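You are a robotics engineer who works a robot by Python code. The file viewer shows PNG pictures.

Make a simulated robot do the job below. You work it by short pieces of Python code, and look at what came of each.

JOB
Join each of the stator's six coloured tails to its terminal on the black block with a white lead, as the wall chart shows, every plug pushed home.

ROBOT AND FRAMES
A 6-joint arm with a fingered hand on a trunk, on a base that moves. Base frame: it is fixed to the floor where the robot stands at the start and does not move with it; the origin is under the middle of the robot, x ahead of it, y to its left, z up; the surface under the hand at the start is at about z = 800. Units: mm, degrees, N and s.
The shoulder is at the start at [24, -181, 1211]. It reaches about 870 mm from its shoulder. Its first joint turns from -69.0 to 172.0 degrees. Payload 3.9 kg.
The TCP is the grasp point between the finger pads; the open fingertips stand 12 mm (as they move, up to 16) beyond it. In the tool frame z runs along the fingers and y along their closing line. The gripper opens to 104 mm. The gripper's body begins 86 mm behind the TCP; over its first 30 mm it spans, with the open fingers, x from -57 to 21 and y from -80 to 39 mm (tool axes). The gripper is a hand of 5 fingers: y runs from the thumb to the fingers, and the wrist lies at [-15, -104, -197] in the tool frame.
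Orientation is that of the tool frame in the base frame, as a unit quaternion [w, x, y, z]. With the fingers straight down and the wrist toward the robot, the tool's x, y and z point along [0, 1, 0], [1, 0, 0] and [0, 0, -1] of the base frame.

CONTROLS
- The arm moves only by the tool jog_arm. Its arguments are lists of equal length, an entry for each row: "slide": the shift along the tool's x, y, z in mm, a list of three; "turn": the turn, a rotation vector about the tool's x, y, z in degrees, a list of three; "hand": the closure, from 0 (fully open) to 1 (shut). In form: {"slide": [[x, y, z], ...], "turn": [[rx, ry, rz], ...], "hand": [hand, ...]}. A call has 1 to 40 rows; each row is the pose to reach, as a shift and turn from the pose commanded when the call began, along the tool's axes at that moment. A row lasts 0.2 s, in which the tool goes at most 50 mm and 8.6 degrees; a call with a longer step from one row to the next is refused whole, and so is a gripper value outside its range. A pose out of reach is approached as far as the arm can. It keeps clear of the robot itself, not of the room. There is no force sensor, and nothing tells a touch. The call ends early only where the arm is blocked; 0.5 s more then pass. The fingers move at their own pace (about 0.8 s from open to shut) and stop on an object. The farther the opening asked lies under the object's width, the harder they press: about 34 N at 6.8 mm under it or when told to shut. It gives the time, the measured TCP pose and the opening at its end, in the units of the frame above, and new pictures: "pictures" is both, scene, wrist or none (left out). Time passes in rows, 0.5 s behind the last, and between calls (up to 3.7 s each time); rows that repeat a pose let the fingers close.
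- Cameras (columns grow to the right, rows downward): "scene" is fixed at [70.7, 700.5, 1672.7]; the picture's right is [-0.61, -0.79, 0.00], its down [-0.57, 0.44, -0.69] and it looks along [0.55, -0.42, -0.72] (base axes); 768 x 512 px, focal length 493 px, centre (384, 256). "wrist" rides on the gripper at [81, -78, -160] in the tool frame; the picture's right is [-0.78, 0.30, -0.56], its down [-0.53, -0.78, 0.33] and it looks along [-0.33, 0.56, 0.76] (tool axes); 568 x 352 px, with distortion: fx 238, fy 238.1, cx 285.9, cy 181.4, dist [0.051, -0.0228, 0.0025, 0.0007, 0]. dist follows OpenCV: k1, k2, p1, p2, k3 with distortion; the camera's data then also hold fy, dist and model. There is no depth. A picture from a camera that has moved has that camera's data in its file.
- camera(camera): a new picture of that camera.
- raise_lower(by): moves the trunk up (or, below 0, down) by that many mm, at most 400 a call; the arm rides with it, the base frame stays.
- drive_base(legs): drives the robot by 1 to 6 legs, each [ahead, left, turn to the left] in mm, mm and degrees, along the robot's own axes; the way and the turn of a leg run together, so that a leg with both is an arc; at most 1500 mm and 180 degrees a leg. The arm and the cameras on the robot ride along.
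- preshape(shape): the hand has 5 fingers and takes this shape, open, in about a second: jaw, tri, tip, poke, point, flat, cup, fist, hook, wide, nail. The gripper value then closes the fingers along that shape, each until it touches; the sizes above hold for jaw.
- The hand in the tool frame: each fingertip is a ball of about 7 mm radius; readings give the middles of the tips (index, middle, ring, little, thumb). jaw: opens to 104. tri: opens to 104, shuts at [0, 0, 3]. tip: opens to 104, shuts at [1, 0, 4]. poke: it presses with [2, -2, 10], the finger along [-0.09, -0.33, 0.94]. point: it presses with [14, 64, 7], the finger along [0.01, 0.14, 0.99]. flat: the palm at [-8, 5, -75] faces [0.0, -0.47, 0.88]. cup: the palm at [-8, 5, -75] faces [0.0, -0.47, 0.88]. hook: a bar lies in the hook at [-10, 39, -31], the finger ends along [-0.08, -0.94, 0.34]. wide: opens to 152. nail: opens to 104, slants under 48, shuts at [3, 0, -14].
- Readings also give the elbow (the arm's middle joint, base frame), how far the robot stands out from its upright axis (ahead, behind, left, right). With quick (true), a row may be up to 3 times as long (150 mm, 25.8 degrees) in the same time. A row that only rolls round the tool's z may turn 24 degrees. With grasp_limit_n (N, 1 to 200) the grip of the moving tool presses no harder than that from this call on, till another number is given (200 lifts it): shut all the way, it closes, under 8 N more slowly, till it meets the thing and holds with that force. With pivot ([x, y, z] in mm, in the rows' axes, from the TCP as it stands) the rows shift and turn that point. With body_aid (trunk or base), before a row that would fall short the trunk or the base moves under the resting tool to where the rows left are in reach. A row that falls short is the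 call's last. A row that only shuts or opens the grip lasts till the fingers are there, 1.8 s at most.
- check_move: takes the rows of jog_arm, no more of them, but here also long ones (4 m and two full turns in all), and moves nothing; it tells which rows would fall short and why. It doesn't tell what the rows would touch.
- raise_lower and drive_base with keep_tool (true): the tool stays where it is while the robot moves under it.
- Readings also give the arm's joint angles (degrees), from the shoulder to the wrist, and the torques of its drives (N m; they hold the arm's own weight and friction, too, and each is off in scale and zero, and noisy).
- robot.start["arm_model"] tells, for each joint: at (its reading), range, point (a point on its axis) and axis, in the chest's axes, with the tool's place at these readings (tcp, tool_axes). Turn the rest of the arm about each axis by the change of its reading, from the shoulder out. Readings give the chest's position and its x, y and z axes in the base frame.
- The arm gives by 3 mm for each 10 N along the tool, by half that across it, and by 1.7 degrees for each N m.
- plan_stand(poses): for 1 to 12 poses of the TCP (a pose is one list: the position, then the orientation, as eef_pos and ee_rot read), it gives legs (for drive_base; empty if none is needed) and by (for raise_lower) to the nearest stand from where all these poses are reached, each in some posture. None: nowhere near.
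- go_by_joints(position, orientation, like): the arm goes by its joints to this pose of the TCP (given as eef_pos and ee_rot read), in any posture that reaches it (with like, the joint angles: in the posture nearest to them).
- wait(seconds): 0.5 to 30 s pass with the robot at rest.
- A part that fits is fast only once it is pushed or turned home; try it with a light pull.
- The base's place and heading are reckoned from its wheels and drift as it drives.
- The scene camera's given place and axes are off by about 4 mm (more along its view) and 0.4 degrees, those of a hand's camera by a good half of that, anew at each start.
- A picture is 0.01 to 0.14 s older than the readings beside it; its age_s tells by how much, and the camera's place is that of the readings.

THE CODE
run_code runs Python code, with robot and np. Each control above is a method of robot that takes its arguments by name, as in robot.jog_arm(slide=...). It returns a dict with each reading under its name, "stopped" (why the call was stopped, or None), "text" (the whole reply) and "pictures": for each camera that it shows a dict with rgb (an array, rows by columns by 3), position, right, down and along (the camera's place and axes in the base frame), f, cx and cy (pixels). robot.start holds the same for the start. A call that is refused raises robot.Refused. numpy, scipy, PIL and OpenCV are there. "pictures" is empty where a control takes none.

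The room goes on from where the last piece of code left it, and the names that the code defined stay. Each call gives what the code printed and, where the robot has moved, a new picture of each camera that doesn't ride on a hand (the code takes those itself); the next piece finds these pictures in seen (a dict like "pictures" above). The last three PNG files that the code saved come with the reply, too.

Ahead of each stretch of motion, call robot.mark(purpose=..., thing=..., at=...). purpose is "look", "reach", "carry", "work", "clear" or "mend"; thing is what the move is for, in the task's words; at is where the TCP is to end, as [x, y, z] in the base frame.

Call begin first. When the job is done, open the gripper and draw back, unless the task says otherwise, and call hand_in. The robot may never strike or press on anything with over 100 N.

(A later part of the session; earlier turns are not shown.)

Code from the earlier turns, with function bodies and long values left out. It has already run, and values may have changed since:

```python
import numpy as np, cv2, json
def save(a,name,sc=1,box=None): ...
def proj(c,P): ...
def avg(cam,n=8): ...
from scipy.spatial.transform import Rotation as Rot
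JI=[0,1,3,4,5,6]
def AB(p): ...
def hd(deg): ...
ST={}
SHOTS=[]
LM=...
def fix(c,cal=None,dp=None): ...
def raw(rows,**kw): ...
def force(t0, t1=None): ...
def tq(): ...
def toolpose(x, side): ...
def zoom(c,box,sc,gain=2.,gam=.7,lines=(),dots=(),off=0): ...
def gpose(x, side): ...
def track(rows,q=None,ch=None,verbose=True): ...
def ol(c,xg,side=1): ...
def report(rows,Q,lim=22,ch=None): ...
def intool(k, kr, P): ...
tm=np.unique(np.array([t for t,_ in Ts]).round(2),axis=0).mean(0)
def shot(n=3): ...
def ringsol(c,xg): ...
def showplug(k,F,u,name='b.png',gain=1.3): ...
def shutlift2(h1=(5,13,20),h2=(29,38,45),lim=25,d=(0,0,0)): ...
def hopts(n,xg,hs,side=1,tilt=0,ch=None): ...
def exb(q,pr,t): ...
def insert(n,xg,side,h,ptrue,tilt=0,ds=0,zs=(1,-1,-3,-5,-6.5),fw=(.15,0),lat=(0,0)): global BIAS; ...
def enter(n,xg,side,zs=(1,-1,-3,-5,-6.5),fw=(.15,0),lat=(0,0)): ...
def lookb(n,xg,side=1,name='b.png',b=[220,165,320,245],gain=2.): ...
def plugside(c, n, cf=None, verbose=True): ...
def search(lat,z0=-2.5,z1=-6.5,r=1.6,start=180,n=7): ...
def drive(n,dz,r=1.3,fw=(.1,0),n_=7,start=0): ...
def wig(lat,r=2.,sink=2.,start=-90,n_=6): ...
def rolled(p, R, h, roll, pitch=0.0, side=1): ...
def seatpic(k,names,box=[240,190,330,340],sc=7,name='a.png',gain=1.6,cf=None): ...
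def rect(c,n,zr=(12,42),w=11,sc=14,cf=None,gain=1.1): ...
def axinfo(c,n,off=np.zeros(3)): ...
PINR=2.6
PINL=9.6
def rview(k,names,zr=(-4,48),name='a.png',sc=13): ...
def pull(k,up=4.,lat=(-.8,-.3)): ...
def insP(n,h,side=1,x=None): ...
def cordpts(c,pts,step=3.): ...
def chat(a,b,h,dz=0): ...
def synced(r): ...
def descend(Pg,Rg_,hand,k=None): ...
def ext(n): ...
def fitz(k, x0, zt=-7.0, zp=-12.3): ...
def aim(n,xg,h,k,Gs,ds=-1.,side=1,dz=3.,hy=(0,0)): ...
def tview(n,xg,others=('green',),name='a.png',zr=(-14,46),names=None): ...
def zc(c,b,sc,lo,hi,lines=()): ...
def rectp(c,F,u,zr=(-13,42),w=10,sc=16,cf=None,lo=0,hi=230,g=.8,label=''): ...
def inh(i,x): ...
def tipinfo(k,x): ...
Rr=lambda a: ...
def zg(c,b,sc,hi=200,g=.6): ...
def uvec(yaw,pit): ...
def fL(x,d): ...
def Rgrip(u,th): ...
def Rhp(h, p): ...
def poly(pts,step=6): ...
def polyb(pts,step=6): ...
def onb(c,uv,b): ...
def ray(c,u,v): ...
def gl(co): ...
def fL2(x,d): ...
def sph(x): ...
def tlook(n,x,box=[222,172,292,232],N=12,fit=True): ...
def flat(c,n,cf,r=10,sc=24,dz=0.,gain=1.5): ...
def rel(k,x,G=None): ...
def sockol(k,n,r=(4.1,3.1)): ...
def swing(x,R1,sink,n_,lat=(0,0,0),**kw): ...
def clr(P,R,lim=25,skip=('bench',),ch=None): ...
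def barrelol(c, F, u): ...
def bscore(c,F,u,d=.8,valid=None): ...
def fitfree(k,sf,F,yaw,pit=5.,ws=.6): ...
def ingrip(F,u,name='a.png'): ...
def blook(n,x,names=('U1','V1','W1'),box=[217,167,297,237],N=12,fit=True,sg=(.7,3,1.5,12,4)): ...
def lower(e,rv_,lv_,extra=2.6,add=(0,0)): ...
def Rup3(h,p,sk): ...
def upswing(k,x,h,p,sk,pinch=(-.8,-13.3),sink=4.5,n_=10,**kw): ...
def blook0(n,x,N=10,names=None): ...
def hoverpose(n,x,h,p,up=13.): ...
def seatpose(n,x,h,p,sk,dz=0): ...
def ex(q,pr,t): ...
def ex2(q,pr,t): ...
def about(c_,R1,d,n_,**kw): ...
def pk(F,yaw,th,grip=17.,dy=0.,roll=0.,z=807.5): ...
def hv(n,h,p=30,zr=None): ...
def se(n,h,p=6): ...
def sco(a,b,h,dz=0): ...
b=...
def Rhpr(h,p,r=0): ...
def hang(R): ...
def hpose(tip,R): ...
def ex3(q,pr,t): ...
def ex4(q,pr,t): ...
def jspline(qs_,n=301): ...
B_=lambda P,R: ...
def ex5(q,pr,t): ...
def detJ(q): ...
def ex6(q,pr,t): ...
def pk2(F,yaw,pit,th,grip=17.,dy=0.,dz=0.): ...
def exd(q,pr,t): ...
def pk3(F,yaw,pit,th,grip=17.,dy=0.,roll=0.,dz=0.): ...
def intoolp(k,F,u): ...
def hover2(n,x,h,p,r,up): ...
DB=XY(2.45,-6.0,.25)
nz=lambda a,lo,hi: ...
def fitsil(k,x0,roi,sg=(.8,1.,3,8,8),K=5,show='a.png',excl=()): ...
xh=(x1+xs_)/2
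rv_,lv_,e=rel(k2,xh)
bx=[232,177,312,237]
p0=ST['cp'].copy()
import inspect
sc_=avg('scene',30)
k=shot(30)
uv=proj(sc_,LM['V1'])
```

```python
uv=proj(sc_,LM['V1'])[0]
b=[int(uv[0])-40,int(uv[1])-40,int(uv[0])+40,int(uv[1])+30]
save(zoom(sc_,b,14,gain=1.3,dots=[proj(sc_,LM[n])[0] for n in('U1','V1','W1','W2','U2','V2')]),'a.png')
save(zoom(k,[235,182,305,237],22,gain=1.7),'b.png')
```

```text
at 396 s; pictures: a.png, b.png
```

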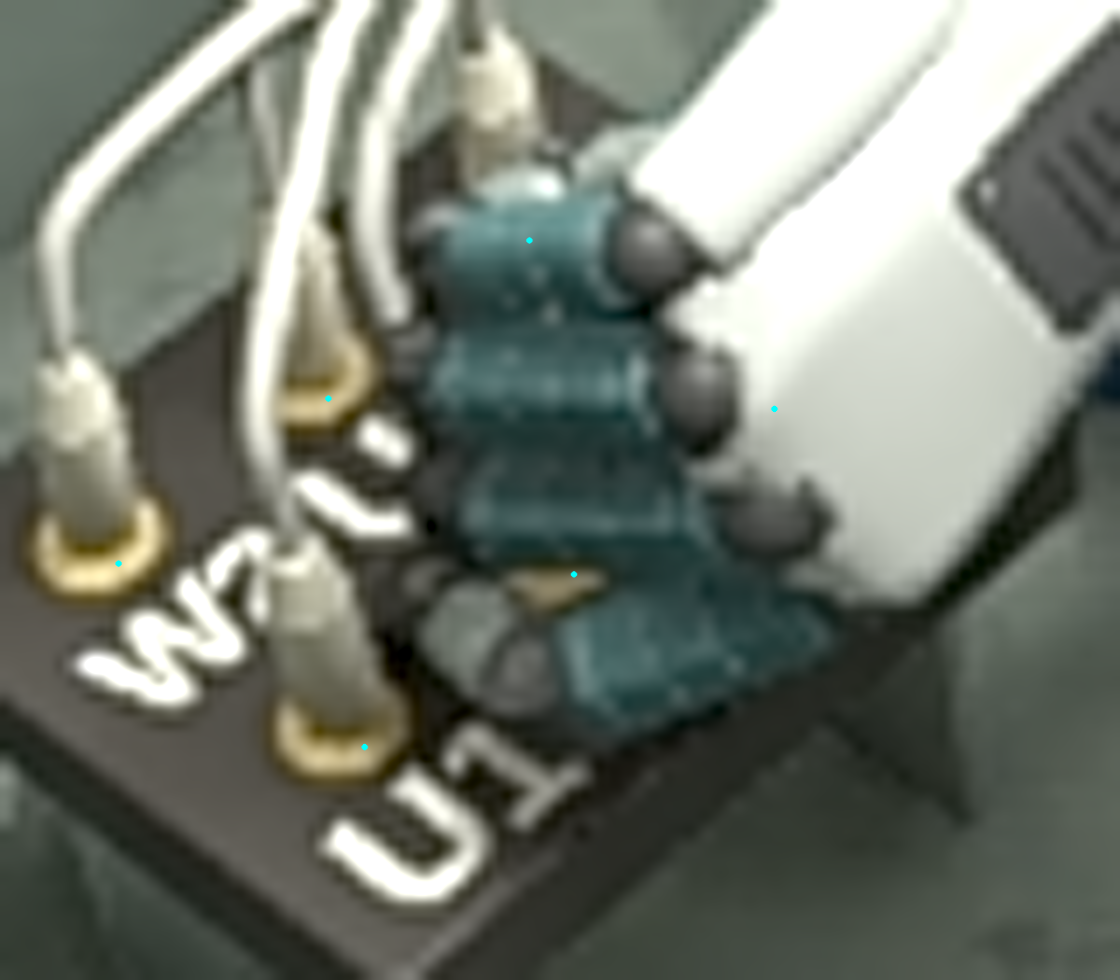

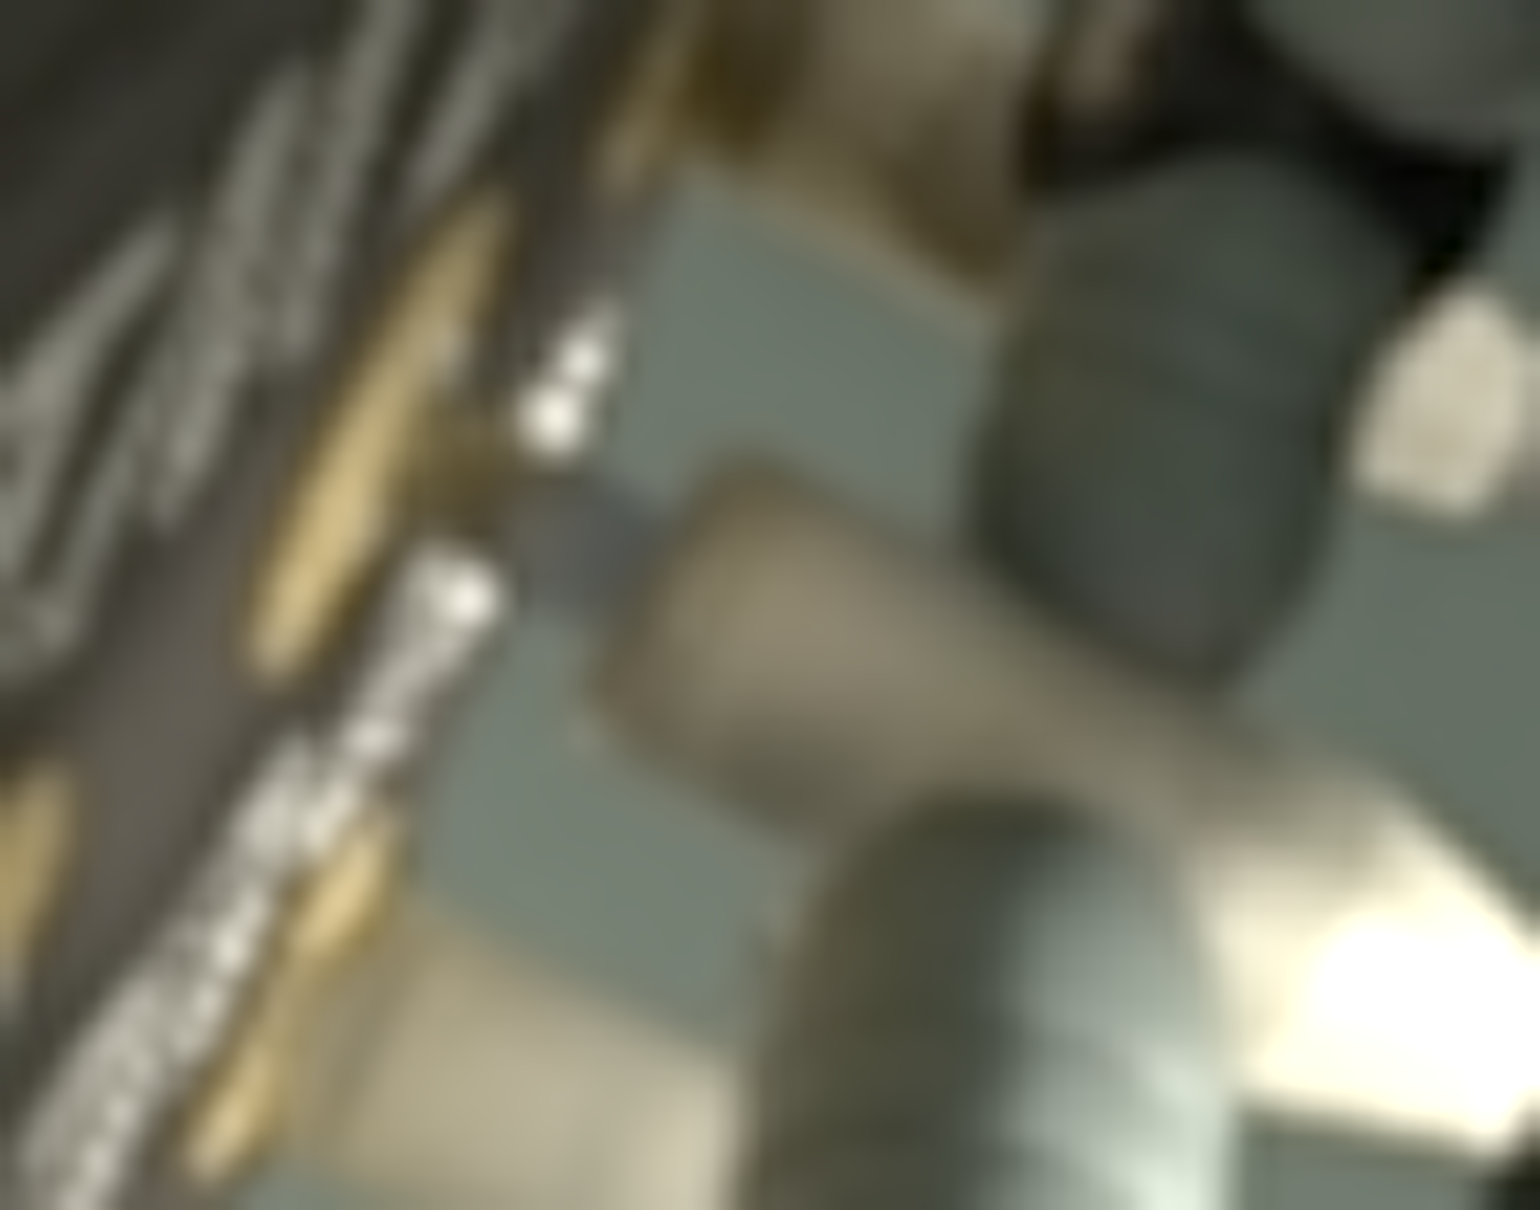

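```python
print(PINR,PINL)
for h in(20,26,32,38):
  for p in(23,30,36,42):
    for r in(-4,):
        R=Rhpr(h,p,r);P=LM['V1']+[0,0,PINR]-R@sph(xh);cam=P+R@tm;v=LM['V1']-cam
        u=R@toolpose(gpose(xh,1),1)[1]
        print(h,p,r,'slope',round(-v[2]/np.hypot(*v[:2]),2),'tilt',round(np.degrees(np.arccos(-u[2]))),clr(P,R,lim=16))
```

```text
2.6 9.6
20 23 -4 slope 0.11 tilt 19 (34, {'plug U1': (-5, 'iDIP'), 'cord L1': (4, 'iDIP')})
20 30 -4 slope 0.22 tilt 25 (37, {'plug U1': (-7, 'iDIP'), 'cord L1': (-2, 'cmid')})
20 36 -4 slope 0.32 tilt 31 (40, {'plug U1': (-9, 'iDIP'), 'cord L1': (-9, 'cmid')})
20 42 -4 slope 0.42 tilt 36 (40, {'plug V2': (14, 'tIP'), 'plug U1': (-11, 'iDIP'), 'cord L1': (-7, 'cPIP')})
26 23 -4 slope 0.11 tilt 19 (39, {'plug U1': (-1, 'iDIP'), 'cord L1': (6, 'iDIP')})
26 30 -4 slope 0.22 tilt 25 (42, {'plug U1': (-4, 'iDIP'), 'cord L1': (-1, 'cDIP')})
26 36 -4 slope 0.32 tilt 31 (42, {'plug V2': (15, 'tIP'), 'plug U1': (-7, 'iDIP'), 'cord L1': (-7, 'cmid')})
26 42 -4 slope 0.42 tilt 36 (42, {'plug V2': (13, 'tIP'), 'plug U1': (-9, 'iDIP'), 'cord L1': (-5, 'cmid')})
32 23 -4 slope 0.11 tilt 19 (42, {'blue': (11, 'wrist'), 'plug U1': (2, 'iDIP'), 'cord L1': (9, 'iDIP')})
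32 30 -4 slope 0.22 tilt 25 (45, {'plug V2': (15, 'tIP'), 'plug U1': (-1, 'iDIP'), 'cord L1': (0, 'cDIP')})
32 36 -4 slope 0.32 tilt 31 (45, {'plug V2': (14, 'tIP'), 'plug U1': (-3, 'iDIP'), 'cord L1': (-5, 'cDIP')})
32 42 -4 slope 0.42 tilt 36 (44, {'plug V2': (13, 'tIP'), 'plug U2': (15, 'tIP'), 'plug U1': (-5, 'iDIP'), 'cord W2': (16, 'tmeta'), 'cord L1': (-7, 'cmid')})
38 23 -4 slope 0.11 tilt 19 (45, {'stator': (4, 'cam'), 'blue': (-1, 'wrist'), 'plug U1': (6, 'iDIP'), 'cord L1': (11, 'cDIP')})
38 30 -4 slope 0.22 tilt 25 (47, {'stator': (3, 'cam'), 'blue': (9, 'wrist'), 'plug V2': (15, 'tIP'), 'plug U1': (3, 'iDIP'), 'cord L1': (2, 'cDIP')})
38 36 -4 slope 0.32 tilt 31 (46, {'stator': (11, 'cam'), 'plug V2': (14, 'tIP'), 'plug U2': (14, 'tIP'), 'plug U1': (1, 'iDIP'), 'plug purple': (13, 'wrist'), 'cord W2': (14, 'wrist'), 'cord L1': (-4, 'cDIP')})
38 42 -4 slope 0.42 tilt 36 (42, {'blue': (15, 'cam'), 'plug V2': (13, 'tprox'), 'plug U2': (11, 'tIP'), 'plug U1': (-1, 'iDIP'), 'plug purple': (7, 'wrist'), 'cord V2': (15, 'tprox'), 'cord G': (14, 'tIP'), 'cord W2': (2, 'wrist'), 'cord L1': (-6, 'cmid')})
at 396 s; pictures: none, as the robot has not moved
```

```python
for h in(32,34,36):
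  for p in(20,23,26):
    for r in(-8,-4,0):
        R=Rhpr(h,p,r);P=LM['V1']+[0,0,PINR]-R@sph(xh)+1.8*rv_;cam=P+R@tm;v=LM['V1']-cam
        u=R@toolpose(gpose(xh,1),1)[1]
        print(h,p,r,'slope',round(-v[2]/np.hypot(*v[:2]),2),'tilt',round(np.degrees(np.arccos(-u[2]))),clr(P,R,lim=9))
for i in range(154,len(SHOTS)):print(i,SHOTS[i]['tips'][0],SHOTS[i]['tips'][4],AB(SHOTS[i]['p']).round(1))
```

```text
32 20 -8 slope 0.09 tilt 18 (42, {'plug U1': (3, 'iDIP')})
32 20 -4 slope 0.06 tilt 16 (39, {'plug U1': (2, 'iDIP'), 'cord L1': (8, 'iDIP')})
32 20 0 slope 0.03 tilt 14 (36, {'blue': (7, 'wrist'), 'plug U1': (1, 'iDIP'), 'cord L1': (6, 'iDIP')})
32 23 -8 slope 0.14 tilt 21 (44, {'plug U1': (2, 'iDIP'), 'cord L1': (9, 'cDIP')})
32 23 -4 slope 0.11 tilt 19 (42, {'plug U1': (1, 'iDIP'), 'cord L1': (7, 'iDIP')})
32 23 0 slope 0.08 tilt 17 (39, {'blue': (7, 'wrist'), 'plug U1': (0, 'iDIP'), 'cord L1': (5, 'iDIP')})
32 26 -8 slope 0.19 tilt 23 (44, {'plug U1': (1, 'iDIP'), 'cord L1': (5, 'cDIP')})
32 26 -4 slope 0.16 tilt 21 (45, {'plug U1': (0, 'iDIP'), 'cord L1': (4, 'cDIP')})
32 26 0 slope 0.13 tilt 20 (42, {'blue': (8, 'wrist'), 'plug U1': (-2, 'iDIP'), 'cord L1': (3, 'cDIP')})
34 20 -8 slope 0.09 tilt 18 (43, {'plug U1': (4, 'iDIP')})
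34 20 -4 slope 0.06 tilt 16 (40, {'blue': (5, 'wrist'), 'plug U1': (3, 'iDIP')})
34 20 0 slope 0.03 tilt 14 (37, {'blue': (2, 'wrist'), 'plug U1': (2, 'iDIP'), 'cord L1': (7, 'iDIP')})
34 23 -8 slope 0.14 tilt 21 (46, {'plug U1': (3, 'iDIP')})
34 23 -4 slope 0.11 tilt 19 (43, {'blue': (6, 'wrist'), 'plug U1': (2, 'iDIP'), 'cord L1': (8, 'cDIP')})
34 23 0 slope 0.08 tilt 17 (40, {'blue': (2, 'wrist'), 'plug U1': (1, 'iDIP'), 'cord L1': (6, 'iDIP')})
34 26 -8 slope 0.19 tilt 23 (45, {'plug U1': (2, 'iDIP'), 'cord L1': (6, 'cDIP')})
34 26 -4 slope 0.16 tilt 21 (46, {'blue': (9, 'wrist'), 'plug U1': (1, 'iDIP'), 'cord L1': (4, 'cDIP')})
34 26 0 slope 0.13 tilt 20 (43, {'blue': (4, 'wrist'), 'plug U1': (0, 'iDIP'), 'cord L1': (4, 'cDIP')})
36 20 -8 slope 0.09 tilt 18 (44, {'stator': (6, 'cam'), 'blue': (5, 'wrist'), 'plug U1': (6, 'iDIP')})
36 20 -4 slope 0.06 tilt 16 (41, {'blue': (0, 'wrist'), 'plug U1': (5, 'iDIP')})
36 20 0 slope 0.03 tilt 14 (38, {'blue': (-4, 'wrist'), 'plug U1': (3, 'iDIP'), 'cord L1': (8, 'iDIP')})
36 23 -8 slope 0.14 tilt 21 (46, {'stator': (5, 'cam'), 'blue': (7, 'wrist'), 'plug U1': (5, 'iDIP')})
36 23 -4 slope 0.11 tilt 19 (44, {'blue': (2, 'wrist'), 'plug U1': (3, 'iDIP'), 'cord L1': (9, 'cDIP')})
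36 23 0 slope 0.08 tilt 17 (41, {'blue': (-3, 'wrist'), 'plug U1': (2, 'iDIP'), 'cord L1': (7, 'iDIP')})
36 26 -8 slope 0.19 tilt 23 (46, {'stator': (5, 'cam'), 'plug U1': (4, 'iDIP'), 'cord L1': (6, 'cDIP')})
36 26 -4 slope 0.16 tilt 21 (47, {'stator': (9, 'cam'), 'blue': (5, 'wrist'), 'plug U1': (2, 'iDIP'), 'cord L1': (5, 'cDIP')})
36 26 0 slope 0.13 tilt 20 (44, {'blue': (0, 'wrist'), 'plug U1': (1, 'iDIP'), 'cord L1': (4, 'cDIP')})
154 [3.3, 18.0, -14.5] [3.3, -18.9, -15.0] [670.8 246.5 803.1]
155 [3.2, 10.3, -14.4] [3.0, -12.7, -15.3] [668.8 250.4 802.2]
156 [6.8, 9.3, -14.0] [5.7, -10.8, -14.8] [ 698.1  302.8 1075.7]
157 [7.8, 7.7, -14.3] [5.7, -10.8, -14.8] [766.3 314.6 948.7]
158 [7.8, 7.7, -14.3] [5.7, -10.8, -14.8] [766.3 314.6 948.7]
159 [7.8, 7.7, -14.3] [5.7, -10.8, -14.8] [776.8 322.8 927.6]
160 [7.8, 7.7, -14.3] [5.7, -10.8, -14.8] [777.3 322.6 925.7]
161 [7.8, 7.7, -14.3] [5.7, -10.8, -14.8] [777.3 322.6 925.7]
at 396 s; pictures: none, as the robot has not moved
```

```python
robot.mark(purpose='work',thing='white lead plug into terminal V1',at=ST['cp'].tolist())
xh2=np.array([-1.0,-15.05,19.7+.75,4.8,-5.2])
save(np.hstack([zoom(k,[235,182,305,237],12,gain=1.7,lines=ol(k,x_,1)) for x_ in(xh,xh2)]),'a.png')
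for x_ in(xh,xh2):rel(k,x_)
print(AB(k['p']-k['cp']),np.degrees(Rot.from_matrix(k['R']@ST['cR'].T).as_rotvec()))
```

```text
tip-lip ray,left,z [ 0.1 -1.   0.3] slope 0.11 | if on the lip: ray 3.3 left -1.0
tip-lip ray,left,z [-2.6 -1.1  0.6] slope 0.11 | if on the lip: ray 3.0 left -1.1
[-1.3 -1.1  3.6] [-0.  -0.   0.1]
at 396 s; pictures: a.png
```

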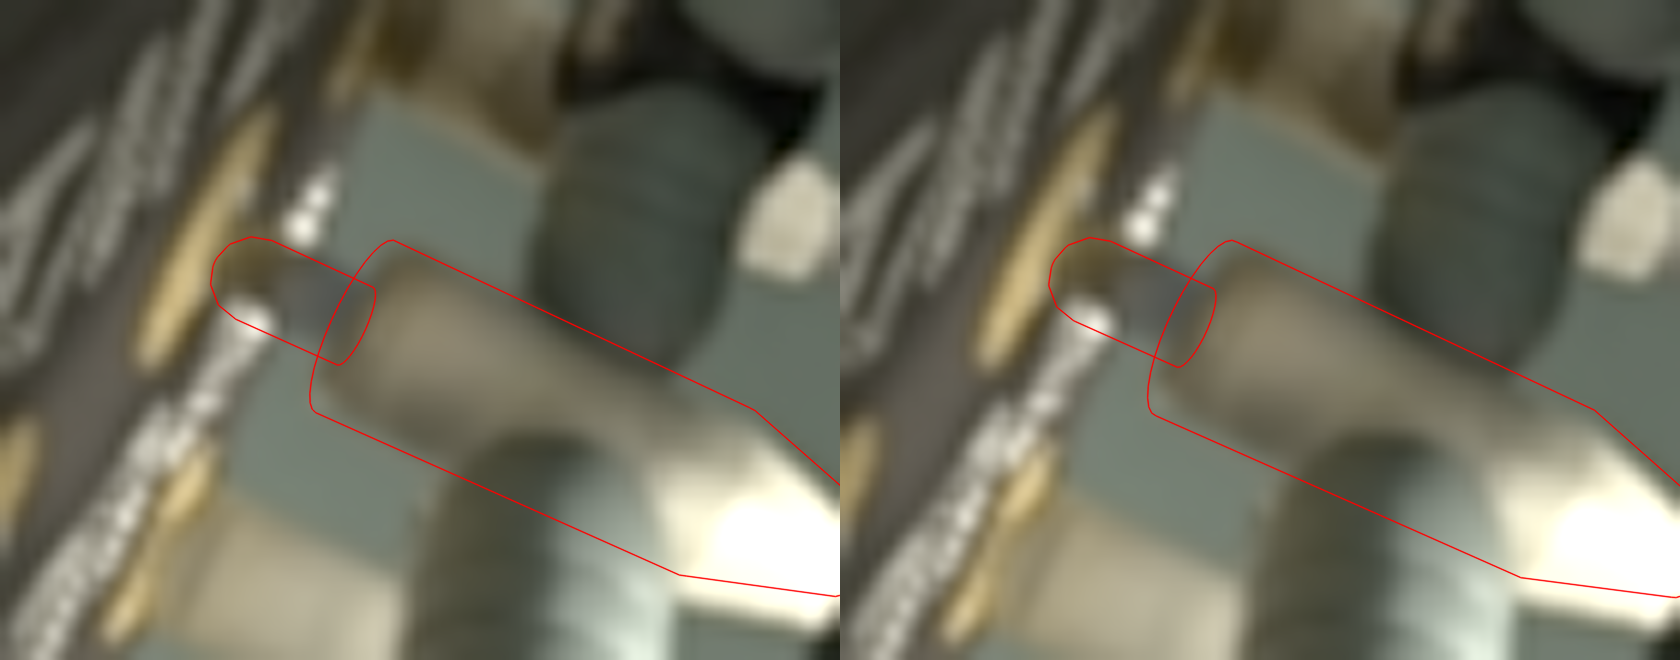

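```python
for i in range(140,len(SHOTS)):
    c=SHOTS[i];print(i,'p',AB(c['p']).round(1),'rigid-cmd',AB(c['p']-c['cp']).round(1),'read-cmd',AB(c['p_read']-c['cp']).round(1))
print(force(ST['t0']),np.array(ST['r']['joint torques'])[JI]-ST['t0'])
```

```text
140 p [694.3 453.7 812.6] rigid-cmd [-0.9 -0.1 -0.4] read-cmd [-0.8 -0.9 -0.2]
141 p [693.5 453.8 792.9] rigid-cmd [-0.1  0.3  1.1] read-cmd [-0.8  0.2  1.1]
142 p [692.9 456.7 815.5] rigid-cmd [-0.7  0.5  1.4] read-cmd [-1.4  0.8  0.9]
143 p [620.9 406.5 895.3] rigid-cmd [-0.3 -0.1  1. ] read-cmd [0. 0. 0.]
144 p [ 566.3  323.8 1199.9] rigid-cmd [-1.8 -1.4  0.6] read-cmd [-1.8 -1.5  1.5]
145 p [575.8  71.4 796.6] rigid-cmd [-2.  -1.1  0.7] read-cmd [-2.2 -0.6  0.8]
146 p [ 809.7   33.5 1024.5] rigid-cmd [-2.3 -2.2  1.3] read-cmd [-1.4 -2.   1.1]
147 p [ 812.8   38.8 1007.1] rigid-cmd [-1.8 -0.6  0.8] read-cmd [-2.   0.   1.4]
148 p [ 813.3   38.2 1002.9] rigid-cmd [-1.1 -0.5  2.4] read-cmd [-0.8 -0.1  2.3]
149 p [ 803.3   43.7 1007.2] rigid-cmd [-1.2 -0.6  3.5] read-cmd [-0.7 -0.5  3.1]
150 p [802.2  43.  999.6] rigid-cmd [-2.3 -0.9  9.1] read-cmd [-2.6  0.1  9.6]
151 p [ 801.9   42.3 1002.8] rigid-cmd [-1.5 -1.3 -0.8] read-cmd [-2.  -1.1  0.1]
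152 p [ 766.3   65.3 1019.7] rigid-cmd [-2.8 -0.   0.9] read-cmd [-2.2 -0.2  1.9]
153 p [663.9 239.9 822.6] rigid-cmd [-1.5 -0.7  1.6] read-cmd [-1.5 -0.8  2.2]
154 p [670.8 246.5 803.1] rigid-cmd [-1.4 -1.8  1.7] read-cmd [-0.6 -1.7  1.3]
155 p [668.8 250.4 802.2] rigid-cmd [-1.9 -0.5  2.7] read-cmd [-1.5 -0.5  3.1]
156 p [ 698.1  302.8 1075.7] rigid-cmd [-1.9 -2.1  0.4] read-cmd [-1.1 -1.7  0.5]
157 p [766.3 314.6 948.7] rigid-cmd [-2.2 -0.7  1.1] read-cmd [-1.  -0.1  1.5]
158 p [766.3 314.6 948.7] rigid-cmd [-2.2 -0.7  1.1] read-cmd [-1.  -0.1  1.5]
159 p [776.8 322.8 927.6] rigid-cmd [-1.8 -0.9  0.2] read-cmd [-1.4 -1.6  0.1]
160 p [777.3 322.6 925.7] rigid-cmd [-1.3 -1.1  3.6] read-cmd [-2.   0.3  4.2]
161 p [777.3 322.6 925.7] rigid-cmd [-1.3 -1.1  3.6] read-cmd [-2.   0.3  4.2]
[-1.5 -1.6  5.1] [-2.5 -0.  -2.5  0.1 -0.7  0. ]
at 396 s; pictures: none, as the robot has not moved
```

```python
xm=(xh+xh2)/2;xm[0:2]=xh2[0:2]*.8+xh[0:2]*.2;xm[3:]=xh2[3:]*.8+xh[3:]*.2;xm[2]=xh2[2]*.8+xh[2]*.2
rel(k,xm)
R1=Rhpr(34,23,-6);d_=2.2*rv_+.9*lv_
rows=about(sph(xm),R1,[0,0,0],[(0,0),(.1,0),(.55,0),(1,0)])
rows=[(p+[0,0,z]+d_*s,R,1.) for (p,R,_),z,s in zip(rows,(3.5,5.8,5.8,5.3),(0,.1,.7,1))]
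Q,ok=track(rows);report(rows,Q,lim=9);assert ok
raw(rows);print(force(ST['t0']))
k=blook0('V1',xm,names=['V1','V2']);rv_,lv_,e=rel(k,xm)
save(np.hstack([zoom(k,[235,182,305,237],12,gain=1.7),zoom(k,[235,182,305,237],12,gain=1.7,lines=ol(k,xm,1)+sockol(k,'V1'))]),'a.png')
```

```text
tip-lip ray,left,z [-2.  -1.1  0.5] slope 0.11 | if on the lip: ray 3.1 left -1.1
rows 4 err 0 maxstep 1.6 margin 45.0 body 29.6 0 min|q6| 51.0 minq4 92.0 end [  23.8   22.2   91.7   56.7  -53.3 -114. ]
  near: {'plug U1': (0, 'itip', 3), 'cord L1': (6, 'iDIP', 1)}
t 397.2 stopped None pos [683.6, 493.9, 928.1] AB [777.8 326.1 928.1] gap 5.1 tips [7.8, 7.7, -14.3] [6.4, -11.6, -15.1] 
  q [23.1, 22.6, 0.0, 93.2, 56.6, -53.3, -113.1] tq [12.11, 7.76, 0.65, 6.3, 0.1, 0.95, -0.06] chest [75.5, 89.4, 1239.1]
  miss [ 0.3 -1.3  0.9] [ 0.2  0.1 -0.1]
[-0.1  0.2  0.4]
# 162 axis at x=3 [  3.   -5.  -24.6] tips [7.8, 7.7, -14.3] [6.4, -11.6, -15.1] pinch h 35.2 rigid-cmd [-0.4 -1.7  0.8]
tip-lip ray,left,z [ 0.2 -1.2  2.9] slope 0.14 | if on the lip: ray 27.0 left -1.3
tip-lip ray,left,z [ 0.2 -1.2  2.9] slope 0.14 | if on the lip: ray 27.0 left -1.3
at 397 s; pictures: scene, b.png, a.png
```

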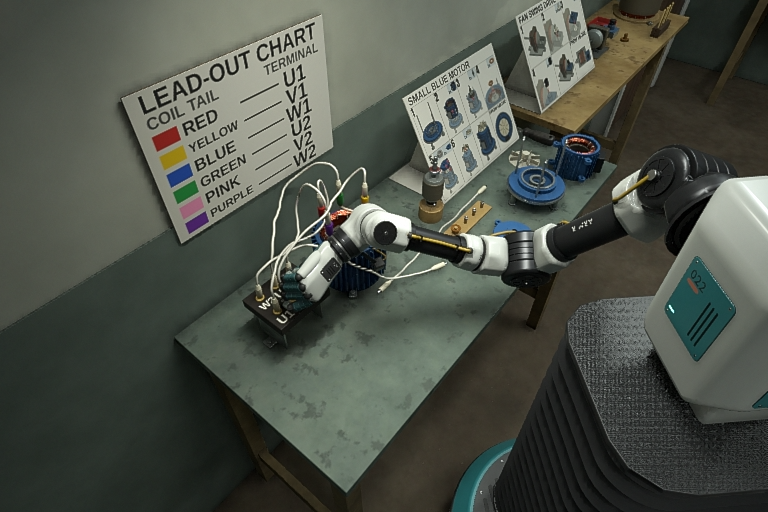

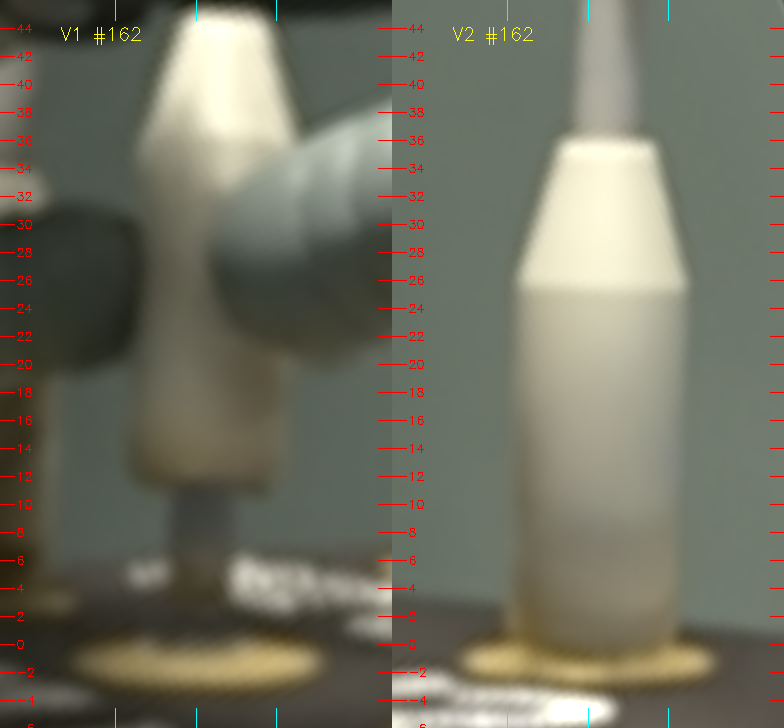

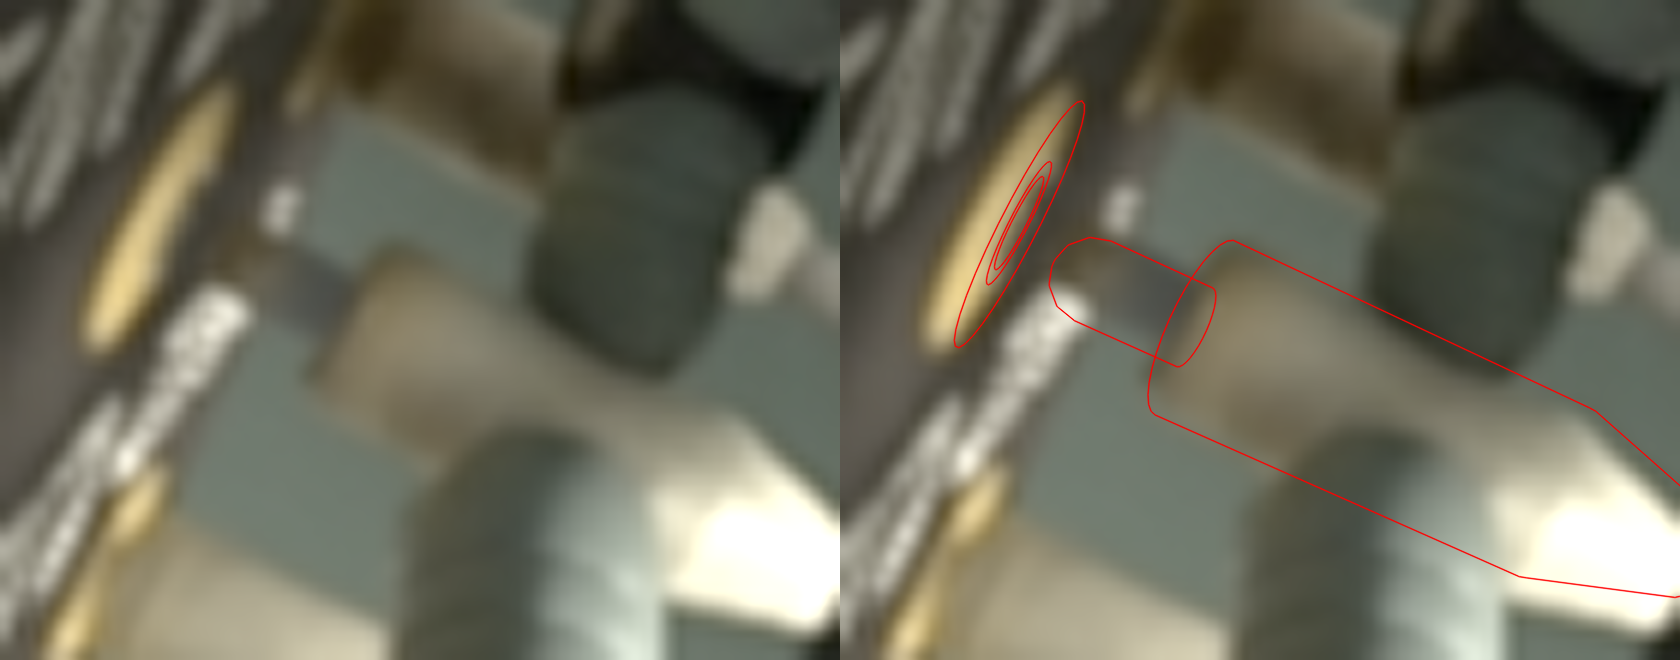

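```python
ST['t0']=tq();k_h=k
lower(np.array([0,-.6,2.6]),rv_,lv_,extra=3.2)
k=blook0('V1',xm,names=['V1','V2']);rv_,lv_,e=rel(k,xm)
save(np.hstack([zoom(k,[235,182,305,237],12,gain=1.7),zoom(k,[235,182,305,237],12,gain=1.7,lines=ol(k,xm,1)+sockol(k,'V1'))]),'a.png')
```

```text
t 398.4 stopped None pos [681.8, 494.4, 925.3] AB [776.1 327.  925.3] gap 5.0 tips [7.8, 7.7, -14.3] [6.0, -11.6, -14.8] 
  q [23.1, 22.3, 0.0, 92.7, 56.6, -52.9, -113.8] tq [9.55, 6.22, 0.49, 4.53, 0.03, 0.25, 0.11] chest [74.8, 89.0, 1239.2]
  miss [-0.9 -1.   3.9] [ 0.3 -0.2 -0.1]
[-0.6 -1.6  4.8]
# 163 axis at x=3 [  3.   -6.4 -24.7] tips [7.8, 7.7, -14.3] [6.0, -11.6, -14.8] pinch h 32.2 rigid-cmd [-0.5 -0.9  3.5]
tip-lip ray,left,z [ 0.9 -0.1 -0.2] slope 0.12 | if on the lip: ray -1.0 left -0.1
tip-lip ray,left,z [ 0.9 -0.1 -0.2] slope 0.12 | if on the lip: ray -1.0 left -0.1
at 398 s; pictures: scene, b.png, a.png
```

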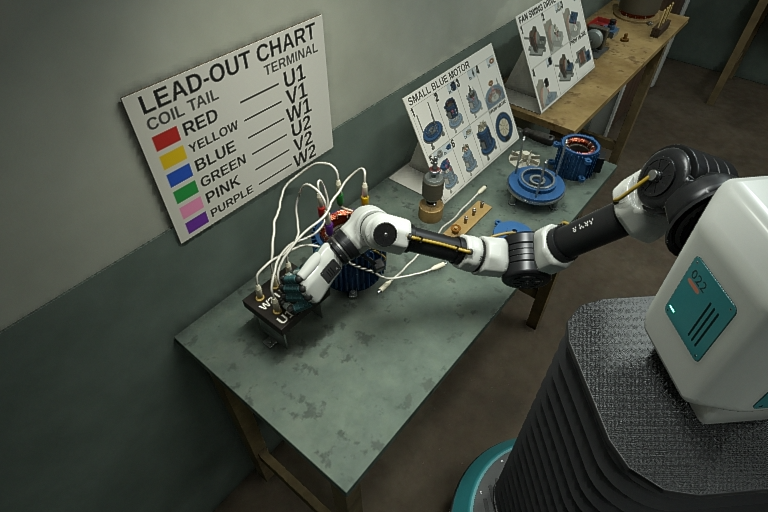

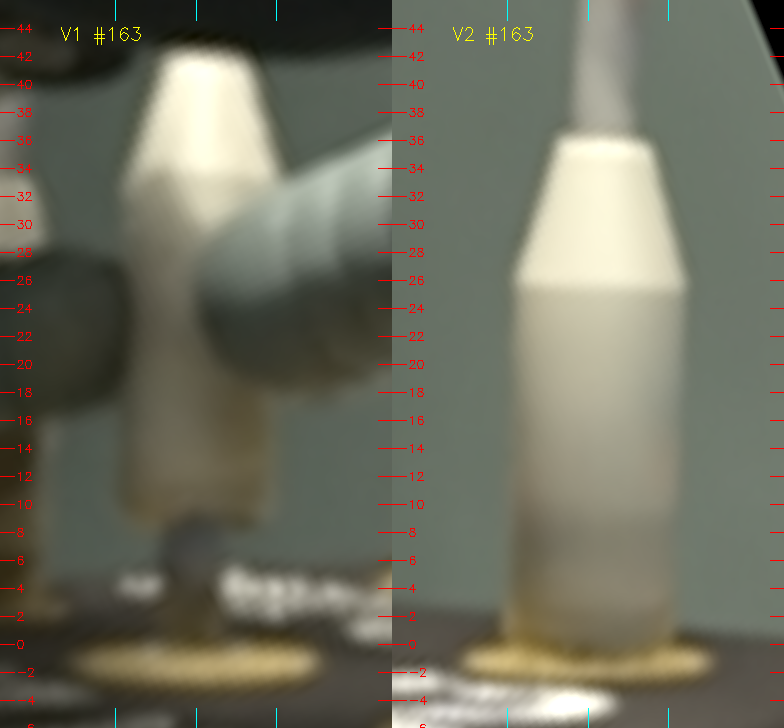

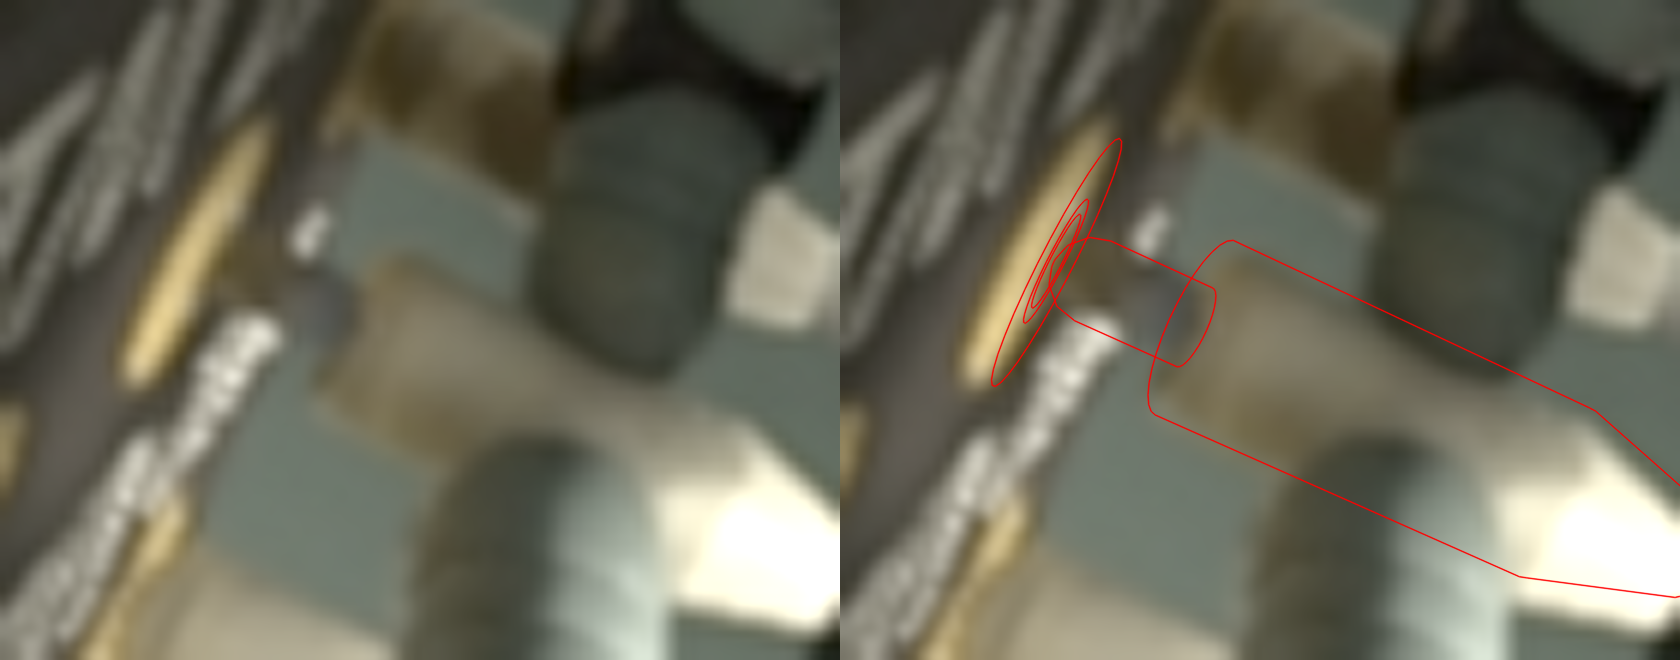

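```python
for h in(26,29,32):
  for p in(6,9,12):
    for sk in(-5,-2):
        P,R=seatpose('V1',xm,h,p,sk);print(h,p,sk,clr(P,R,lim=12))
```

```text
26 6 -5 (15, {'block': (5, 'tmeta'), 'plug U1': (4, 'iDIP')})
26 6 -2 (17, {'block': (8, 'tmeta'), 'plug U1': (4, 'iDIP')})
26 9 -5 (18, {'block': (8, 'tIP'), 'plug U1': (3, 'iDIP'), 'cord L1': (11, 'iDIP')})
26 9 -2 (20, {'block': (10, 'tIP'), 'plug U1': (3, 'iDIP')})
26 12 -5 (20, {'block': (8, 'tIP'), 'plug U1': (2, 'iDIP'), 'cord L1': (11, 'iDIP')})
26 12 -2 (22, {'block': (10, 'tIP'), 'plug U1': (2, 'iDIP'), 'cord L1': (12, 'iDIP')})
29 6 -5 (17, {'block': (6, 'tmeta'), 'stator': (7, 'wrist'), 'plug U1': (6, 'iDIP')})
29 6 -2 (19, {'block': (8, 'tmeta'), 'stator': (10, 'wrist'), 'plug U1': (6, 'iDIP')})
29 9 -5 (19, {'block': (8, 'tIP'), 'stator': (9, 'wrist'), 'plug U1': (5, 'iDIP')})
29 9 -2 (21, {'block': (10, 'tIP'), 'stator': (12, 'wrist'), 'plug U1': (5, 'iDIP')})
29 12 -5 (22, {'block': (8, 'tIP'), 'stator': (12, 'wrist'), 'plug U1': (3, 'iDIP'), 'cord L1': (12, 'iDIP')})
29 12 -2 (24, {'block': (10, 'tIP'), 'plug U1': (4, 'iDIP')})
32 6 -5 (20, {'block': (6, 'tmeta'), 'stator': (-2, 'wrist'), 'plug U1': (7, 'iDIP')})
32 6 -2 (21, {'block': (8, 'tmeta'), 'stator': (1, 'wrist'), 'plug U1': (7, 'iDIP')})
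32 9 -5 (22, {'block': (8, 'tIP'), 'stator': (0, 'wrist'), 'plug U1': (6, 'iDIP')})
32 9 -2 (23, {'block': (10, 'tIP'), 'stator': (4, 'wrist'), 'plug U1': (6, 'iDIP')})
32 12 -5 (24, {'block': (8, 'tIP'), 'stator': (4, 'wrist'), 'plug U1': (5, 'iDIP')})
32 12 -2 (26, {'block': (10, 'tIP'), 'stator': (8, 'wrist'), 'plug U1': (5, 'iDIP')})
at 398 s; pictures: none, as the robot has not moved
```

```python
upswing(k,xm,29,8,-3,pinch=(-1.0,-14.3),sink=4.0)
xu=xm.copy();xu[3:]=8,-3
k=blook0('V1',xu,names=['V1','V2'])
save(np.hstack([zoom(k,[225,172,315,237],10,gain=1.7),zoom(k,[225,172,315,237],10,gain=1.7,lines=ol(k,xu,1)+sockol(k,'V1'))]),'a.png')
```

```text
lateral [-1.6 -2.2 -0. ]
rows 10 err 0 maxstep 3.1 margin 45.0 body 26.4 9 min|q6| 29.0 minq4 91.0 end [  14.3   21.8   94.1   67.7  -28.8 -126.2]
  near: {'blue': (7, 'wrist', 1), 'plug U1': (0, 'itip', 0), 'cord L1': (9, 'cDIP', 0), 'block': (11, 'tmeta', 9)}
t 400.6 stopped None pos [679.8, 483.8, 927.8] AB [771.8 317.1 927.8] gap 5.0 tips [7.8, 7.7, -14.3] [6.0, -11.6, -14.8] 
  q [13.8, 22.1, 0.0, 95.7, 66.6, -28.9, -124.8] tq [5.46, 7.55, 0.68, 2.89, -0.29, 0.12, 0.12] chest [73.6, 87.6, 1238.7]
  miss [-1.9 -0.2  4.6] [ 0.1 -0.2  0.2]
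[3.6 7.7 5.7]
# 164 axis at x=3 [  3.   -2.  -13.2] tips [7.8, 7.7, -14.3] [6.0, -11.6, -14.8] pinch h 26.7 rigid-cmd [-2.  -0.5  4.9]
tip-lip ray,left,z [-0.8  1.6 -2.8] slope -0.19 | if on the lip: ray 13.8 left 1.7
at 401 s; pictures: scene, b.png, a.png
```

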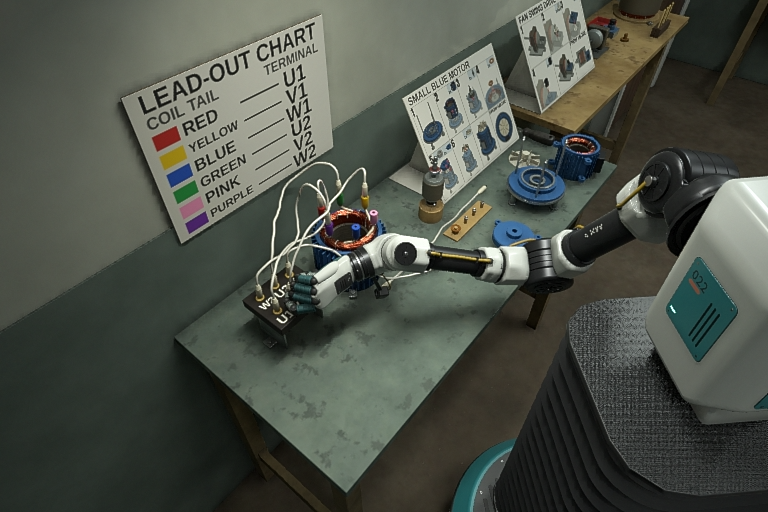

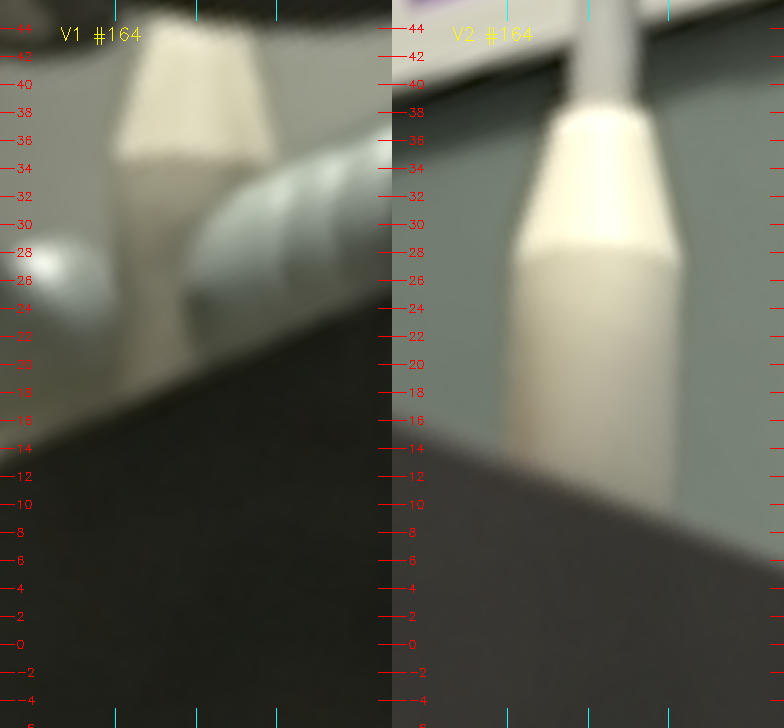

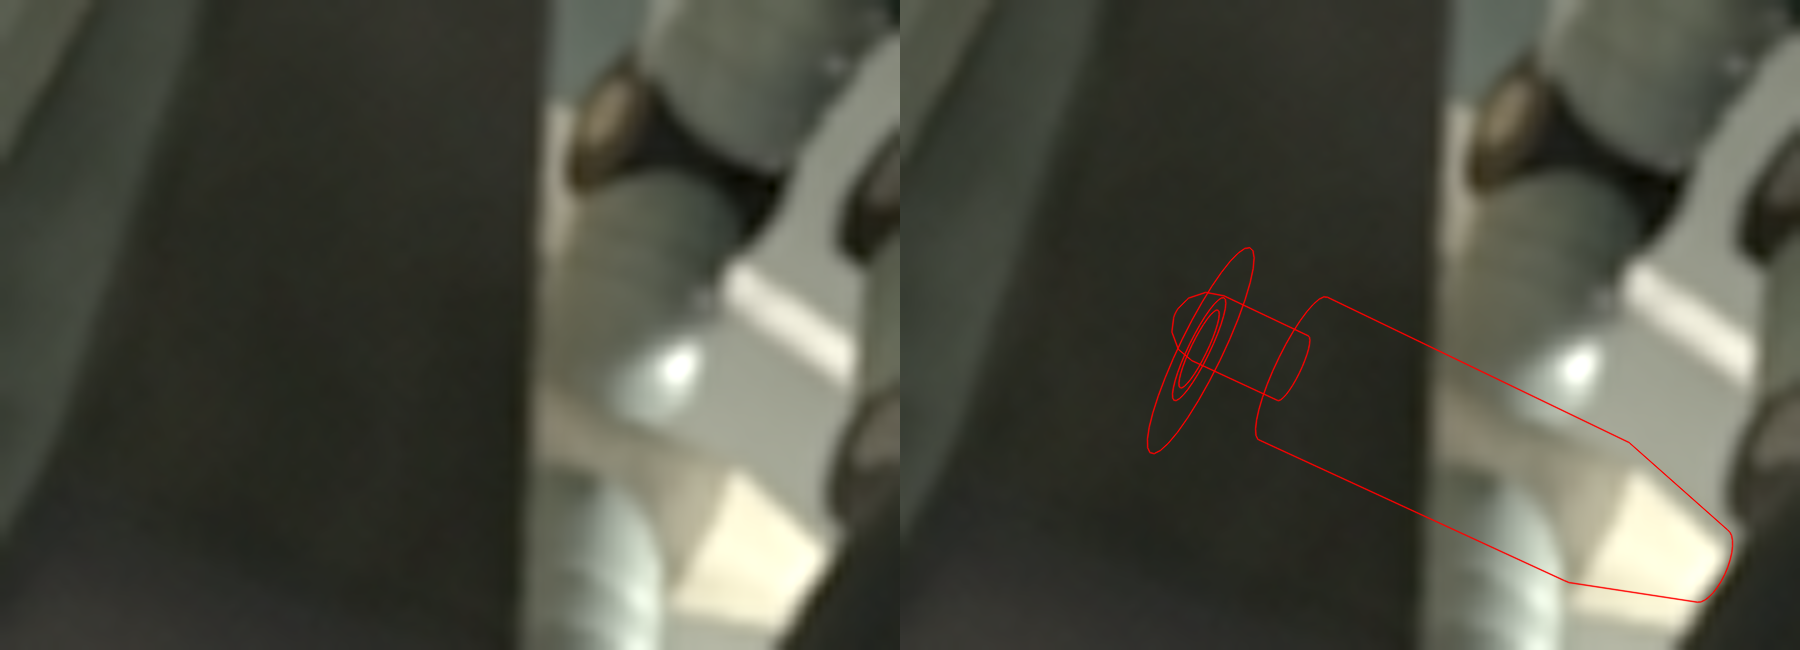

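```python
ST['t0']=tq()
d_=hd(29)*1.2+hd(29-90)*1.3+[0,0,-11.5]
c_=np.array([3,-1,-14.3])
rows=about(c_,Rup3(29,9,-2),d_,[(.5,.12),(1,.35),(1,.58),(1,.78),(1,.92),(1,1)])
Q,ok=track(rows);report(rows,Q,lim=9);assert ok
raw(rows,grasp_limit_n=28);print(force(ST['t0']))
k=blook0('V1',xu,names=['V1','V2'])
sc_=avg('scene',10);uv=proj(sc_,LM['V1'])[0];b=[int(uv[0])-40,int(uv[1])-40,int(uv[0])+40,int(uv[1])+30]
save(zoom(sc_,b,10,gain=1.3),'a.png')
```

```text
rows 6 err 0 maxstep 2.0 margin 44.0 body 26.4 1 min|q6| 30.0 minq4 92.0 end [  15.    21.5   92.1   68.   -29.7 -127.6]
  near: {'plug U1': (4, 'iDIP', 5), 'block': (0, 'tIP', 5)}
t 402.0 stopped None pos [681.8, 481.7, 924.9] AB [773.2 314.6 924.9] gap 5.0 tips [3.9, 7.5, -14.1] [4.1, -10.7, -14.8] 
  q [14.3, 21.9, 0.0, 94.8, 65.9, -29.7, -124.7] tq [1.54, 6.06, 0.55, -1.24, -0.34, -1.42, 0.38] chest [72.6, 85.7, 1238.7]
  miss [-1.7 -2.2 13.5] [ 0.6 -0.1  0.1]
[-2.5 -3.6  9.2]
# 165 axis at x=3 [  3.    0.1 -13.1] tips [3.9, 7.5, -14.1] [4.1, -10.7, -14.8] pinch h 22.4 rigid-cmd [-2.7 -1.9 12.1]
tip-lip ray,left,z [-2.2 -0.4 -7.2] slope -0.2 | if on the lip: ray 38.3 left -0.5
at 402 s; pictures: scene, b.png, a.png
```

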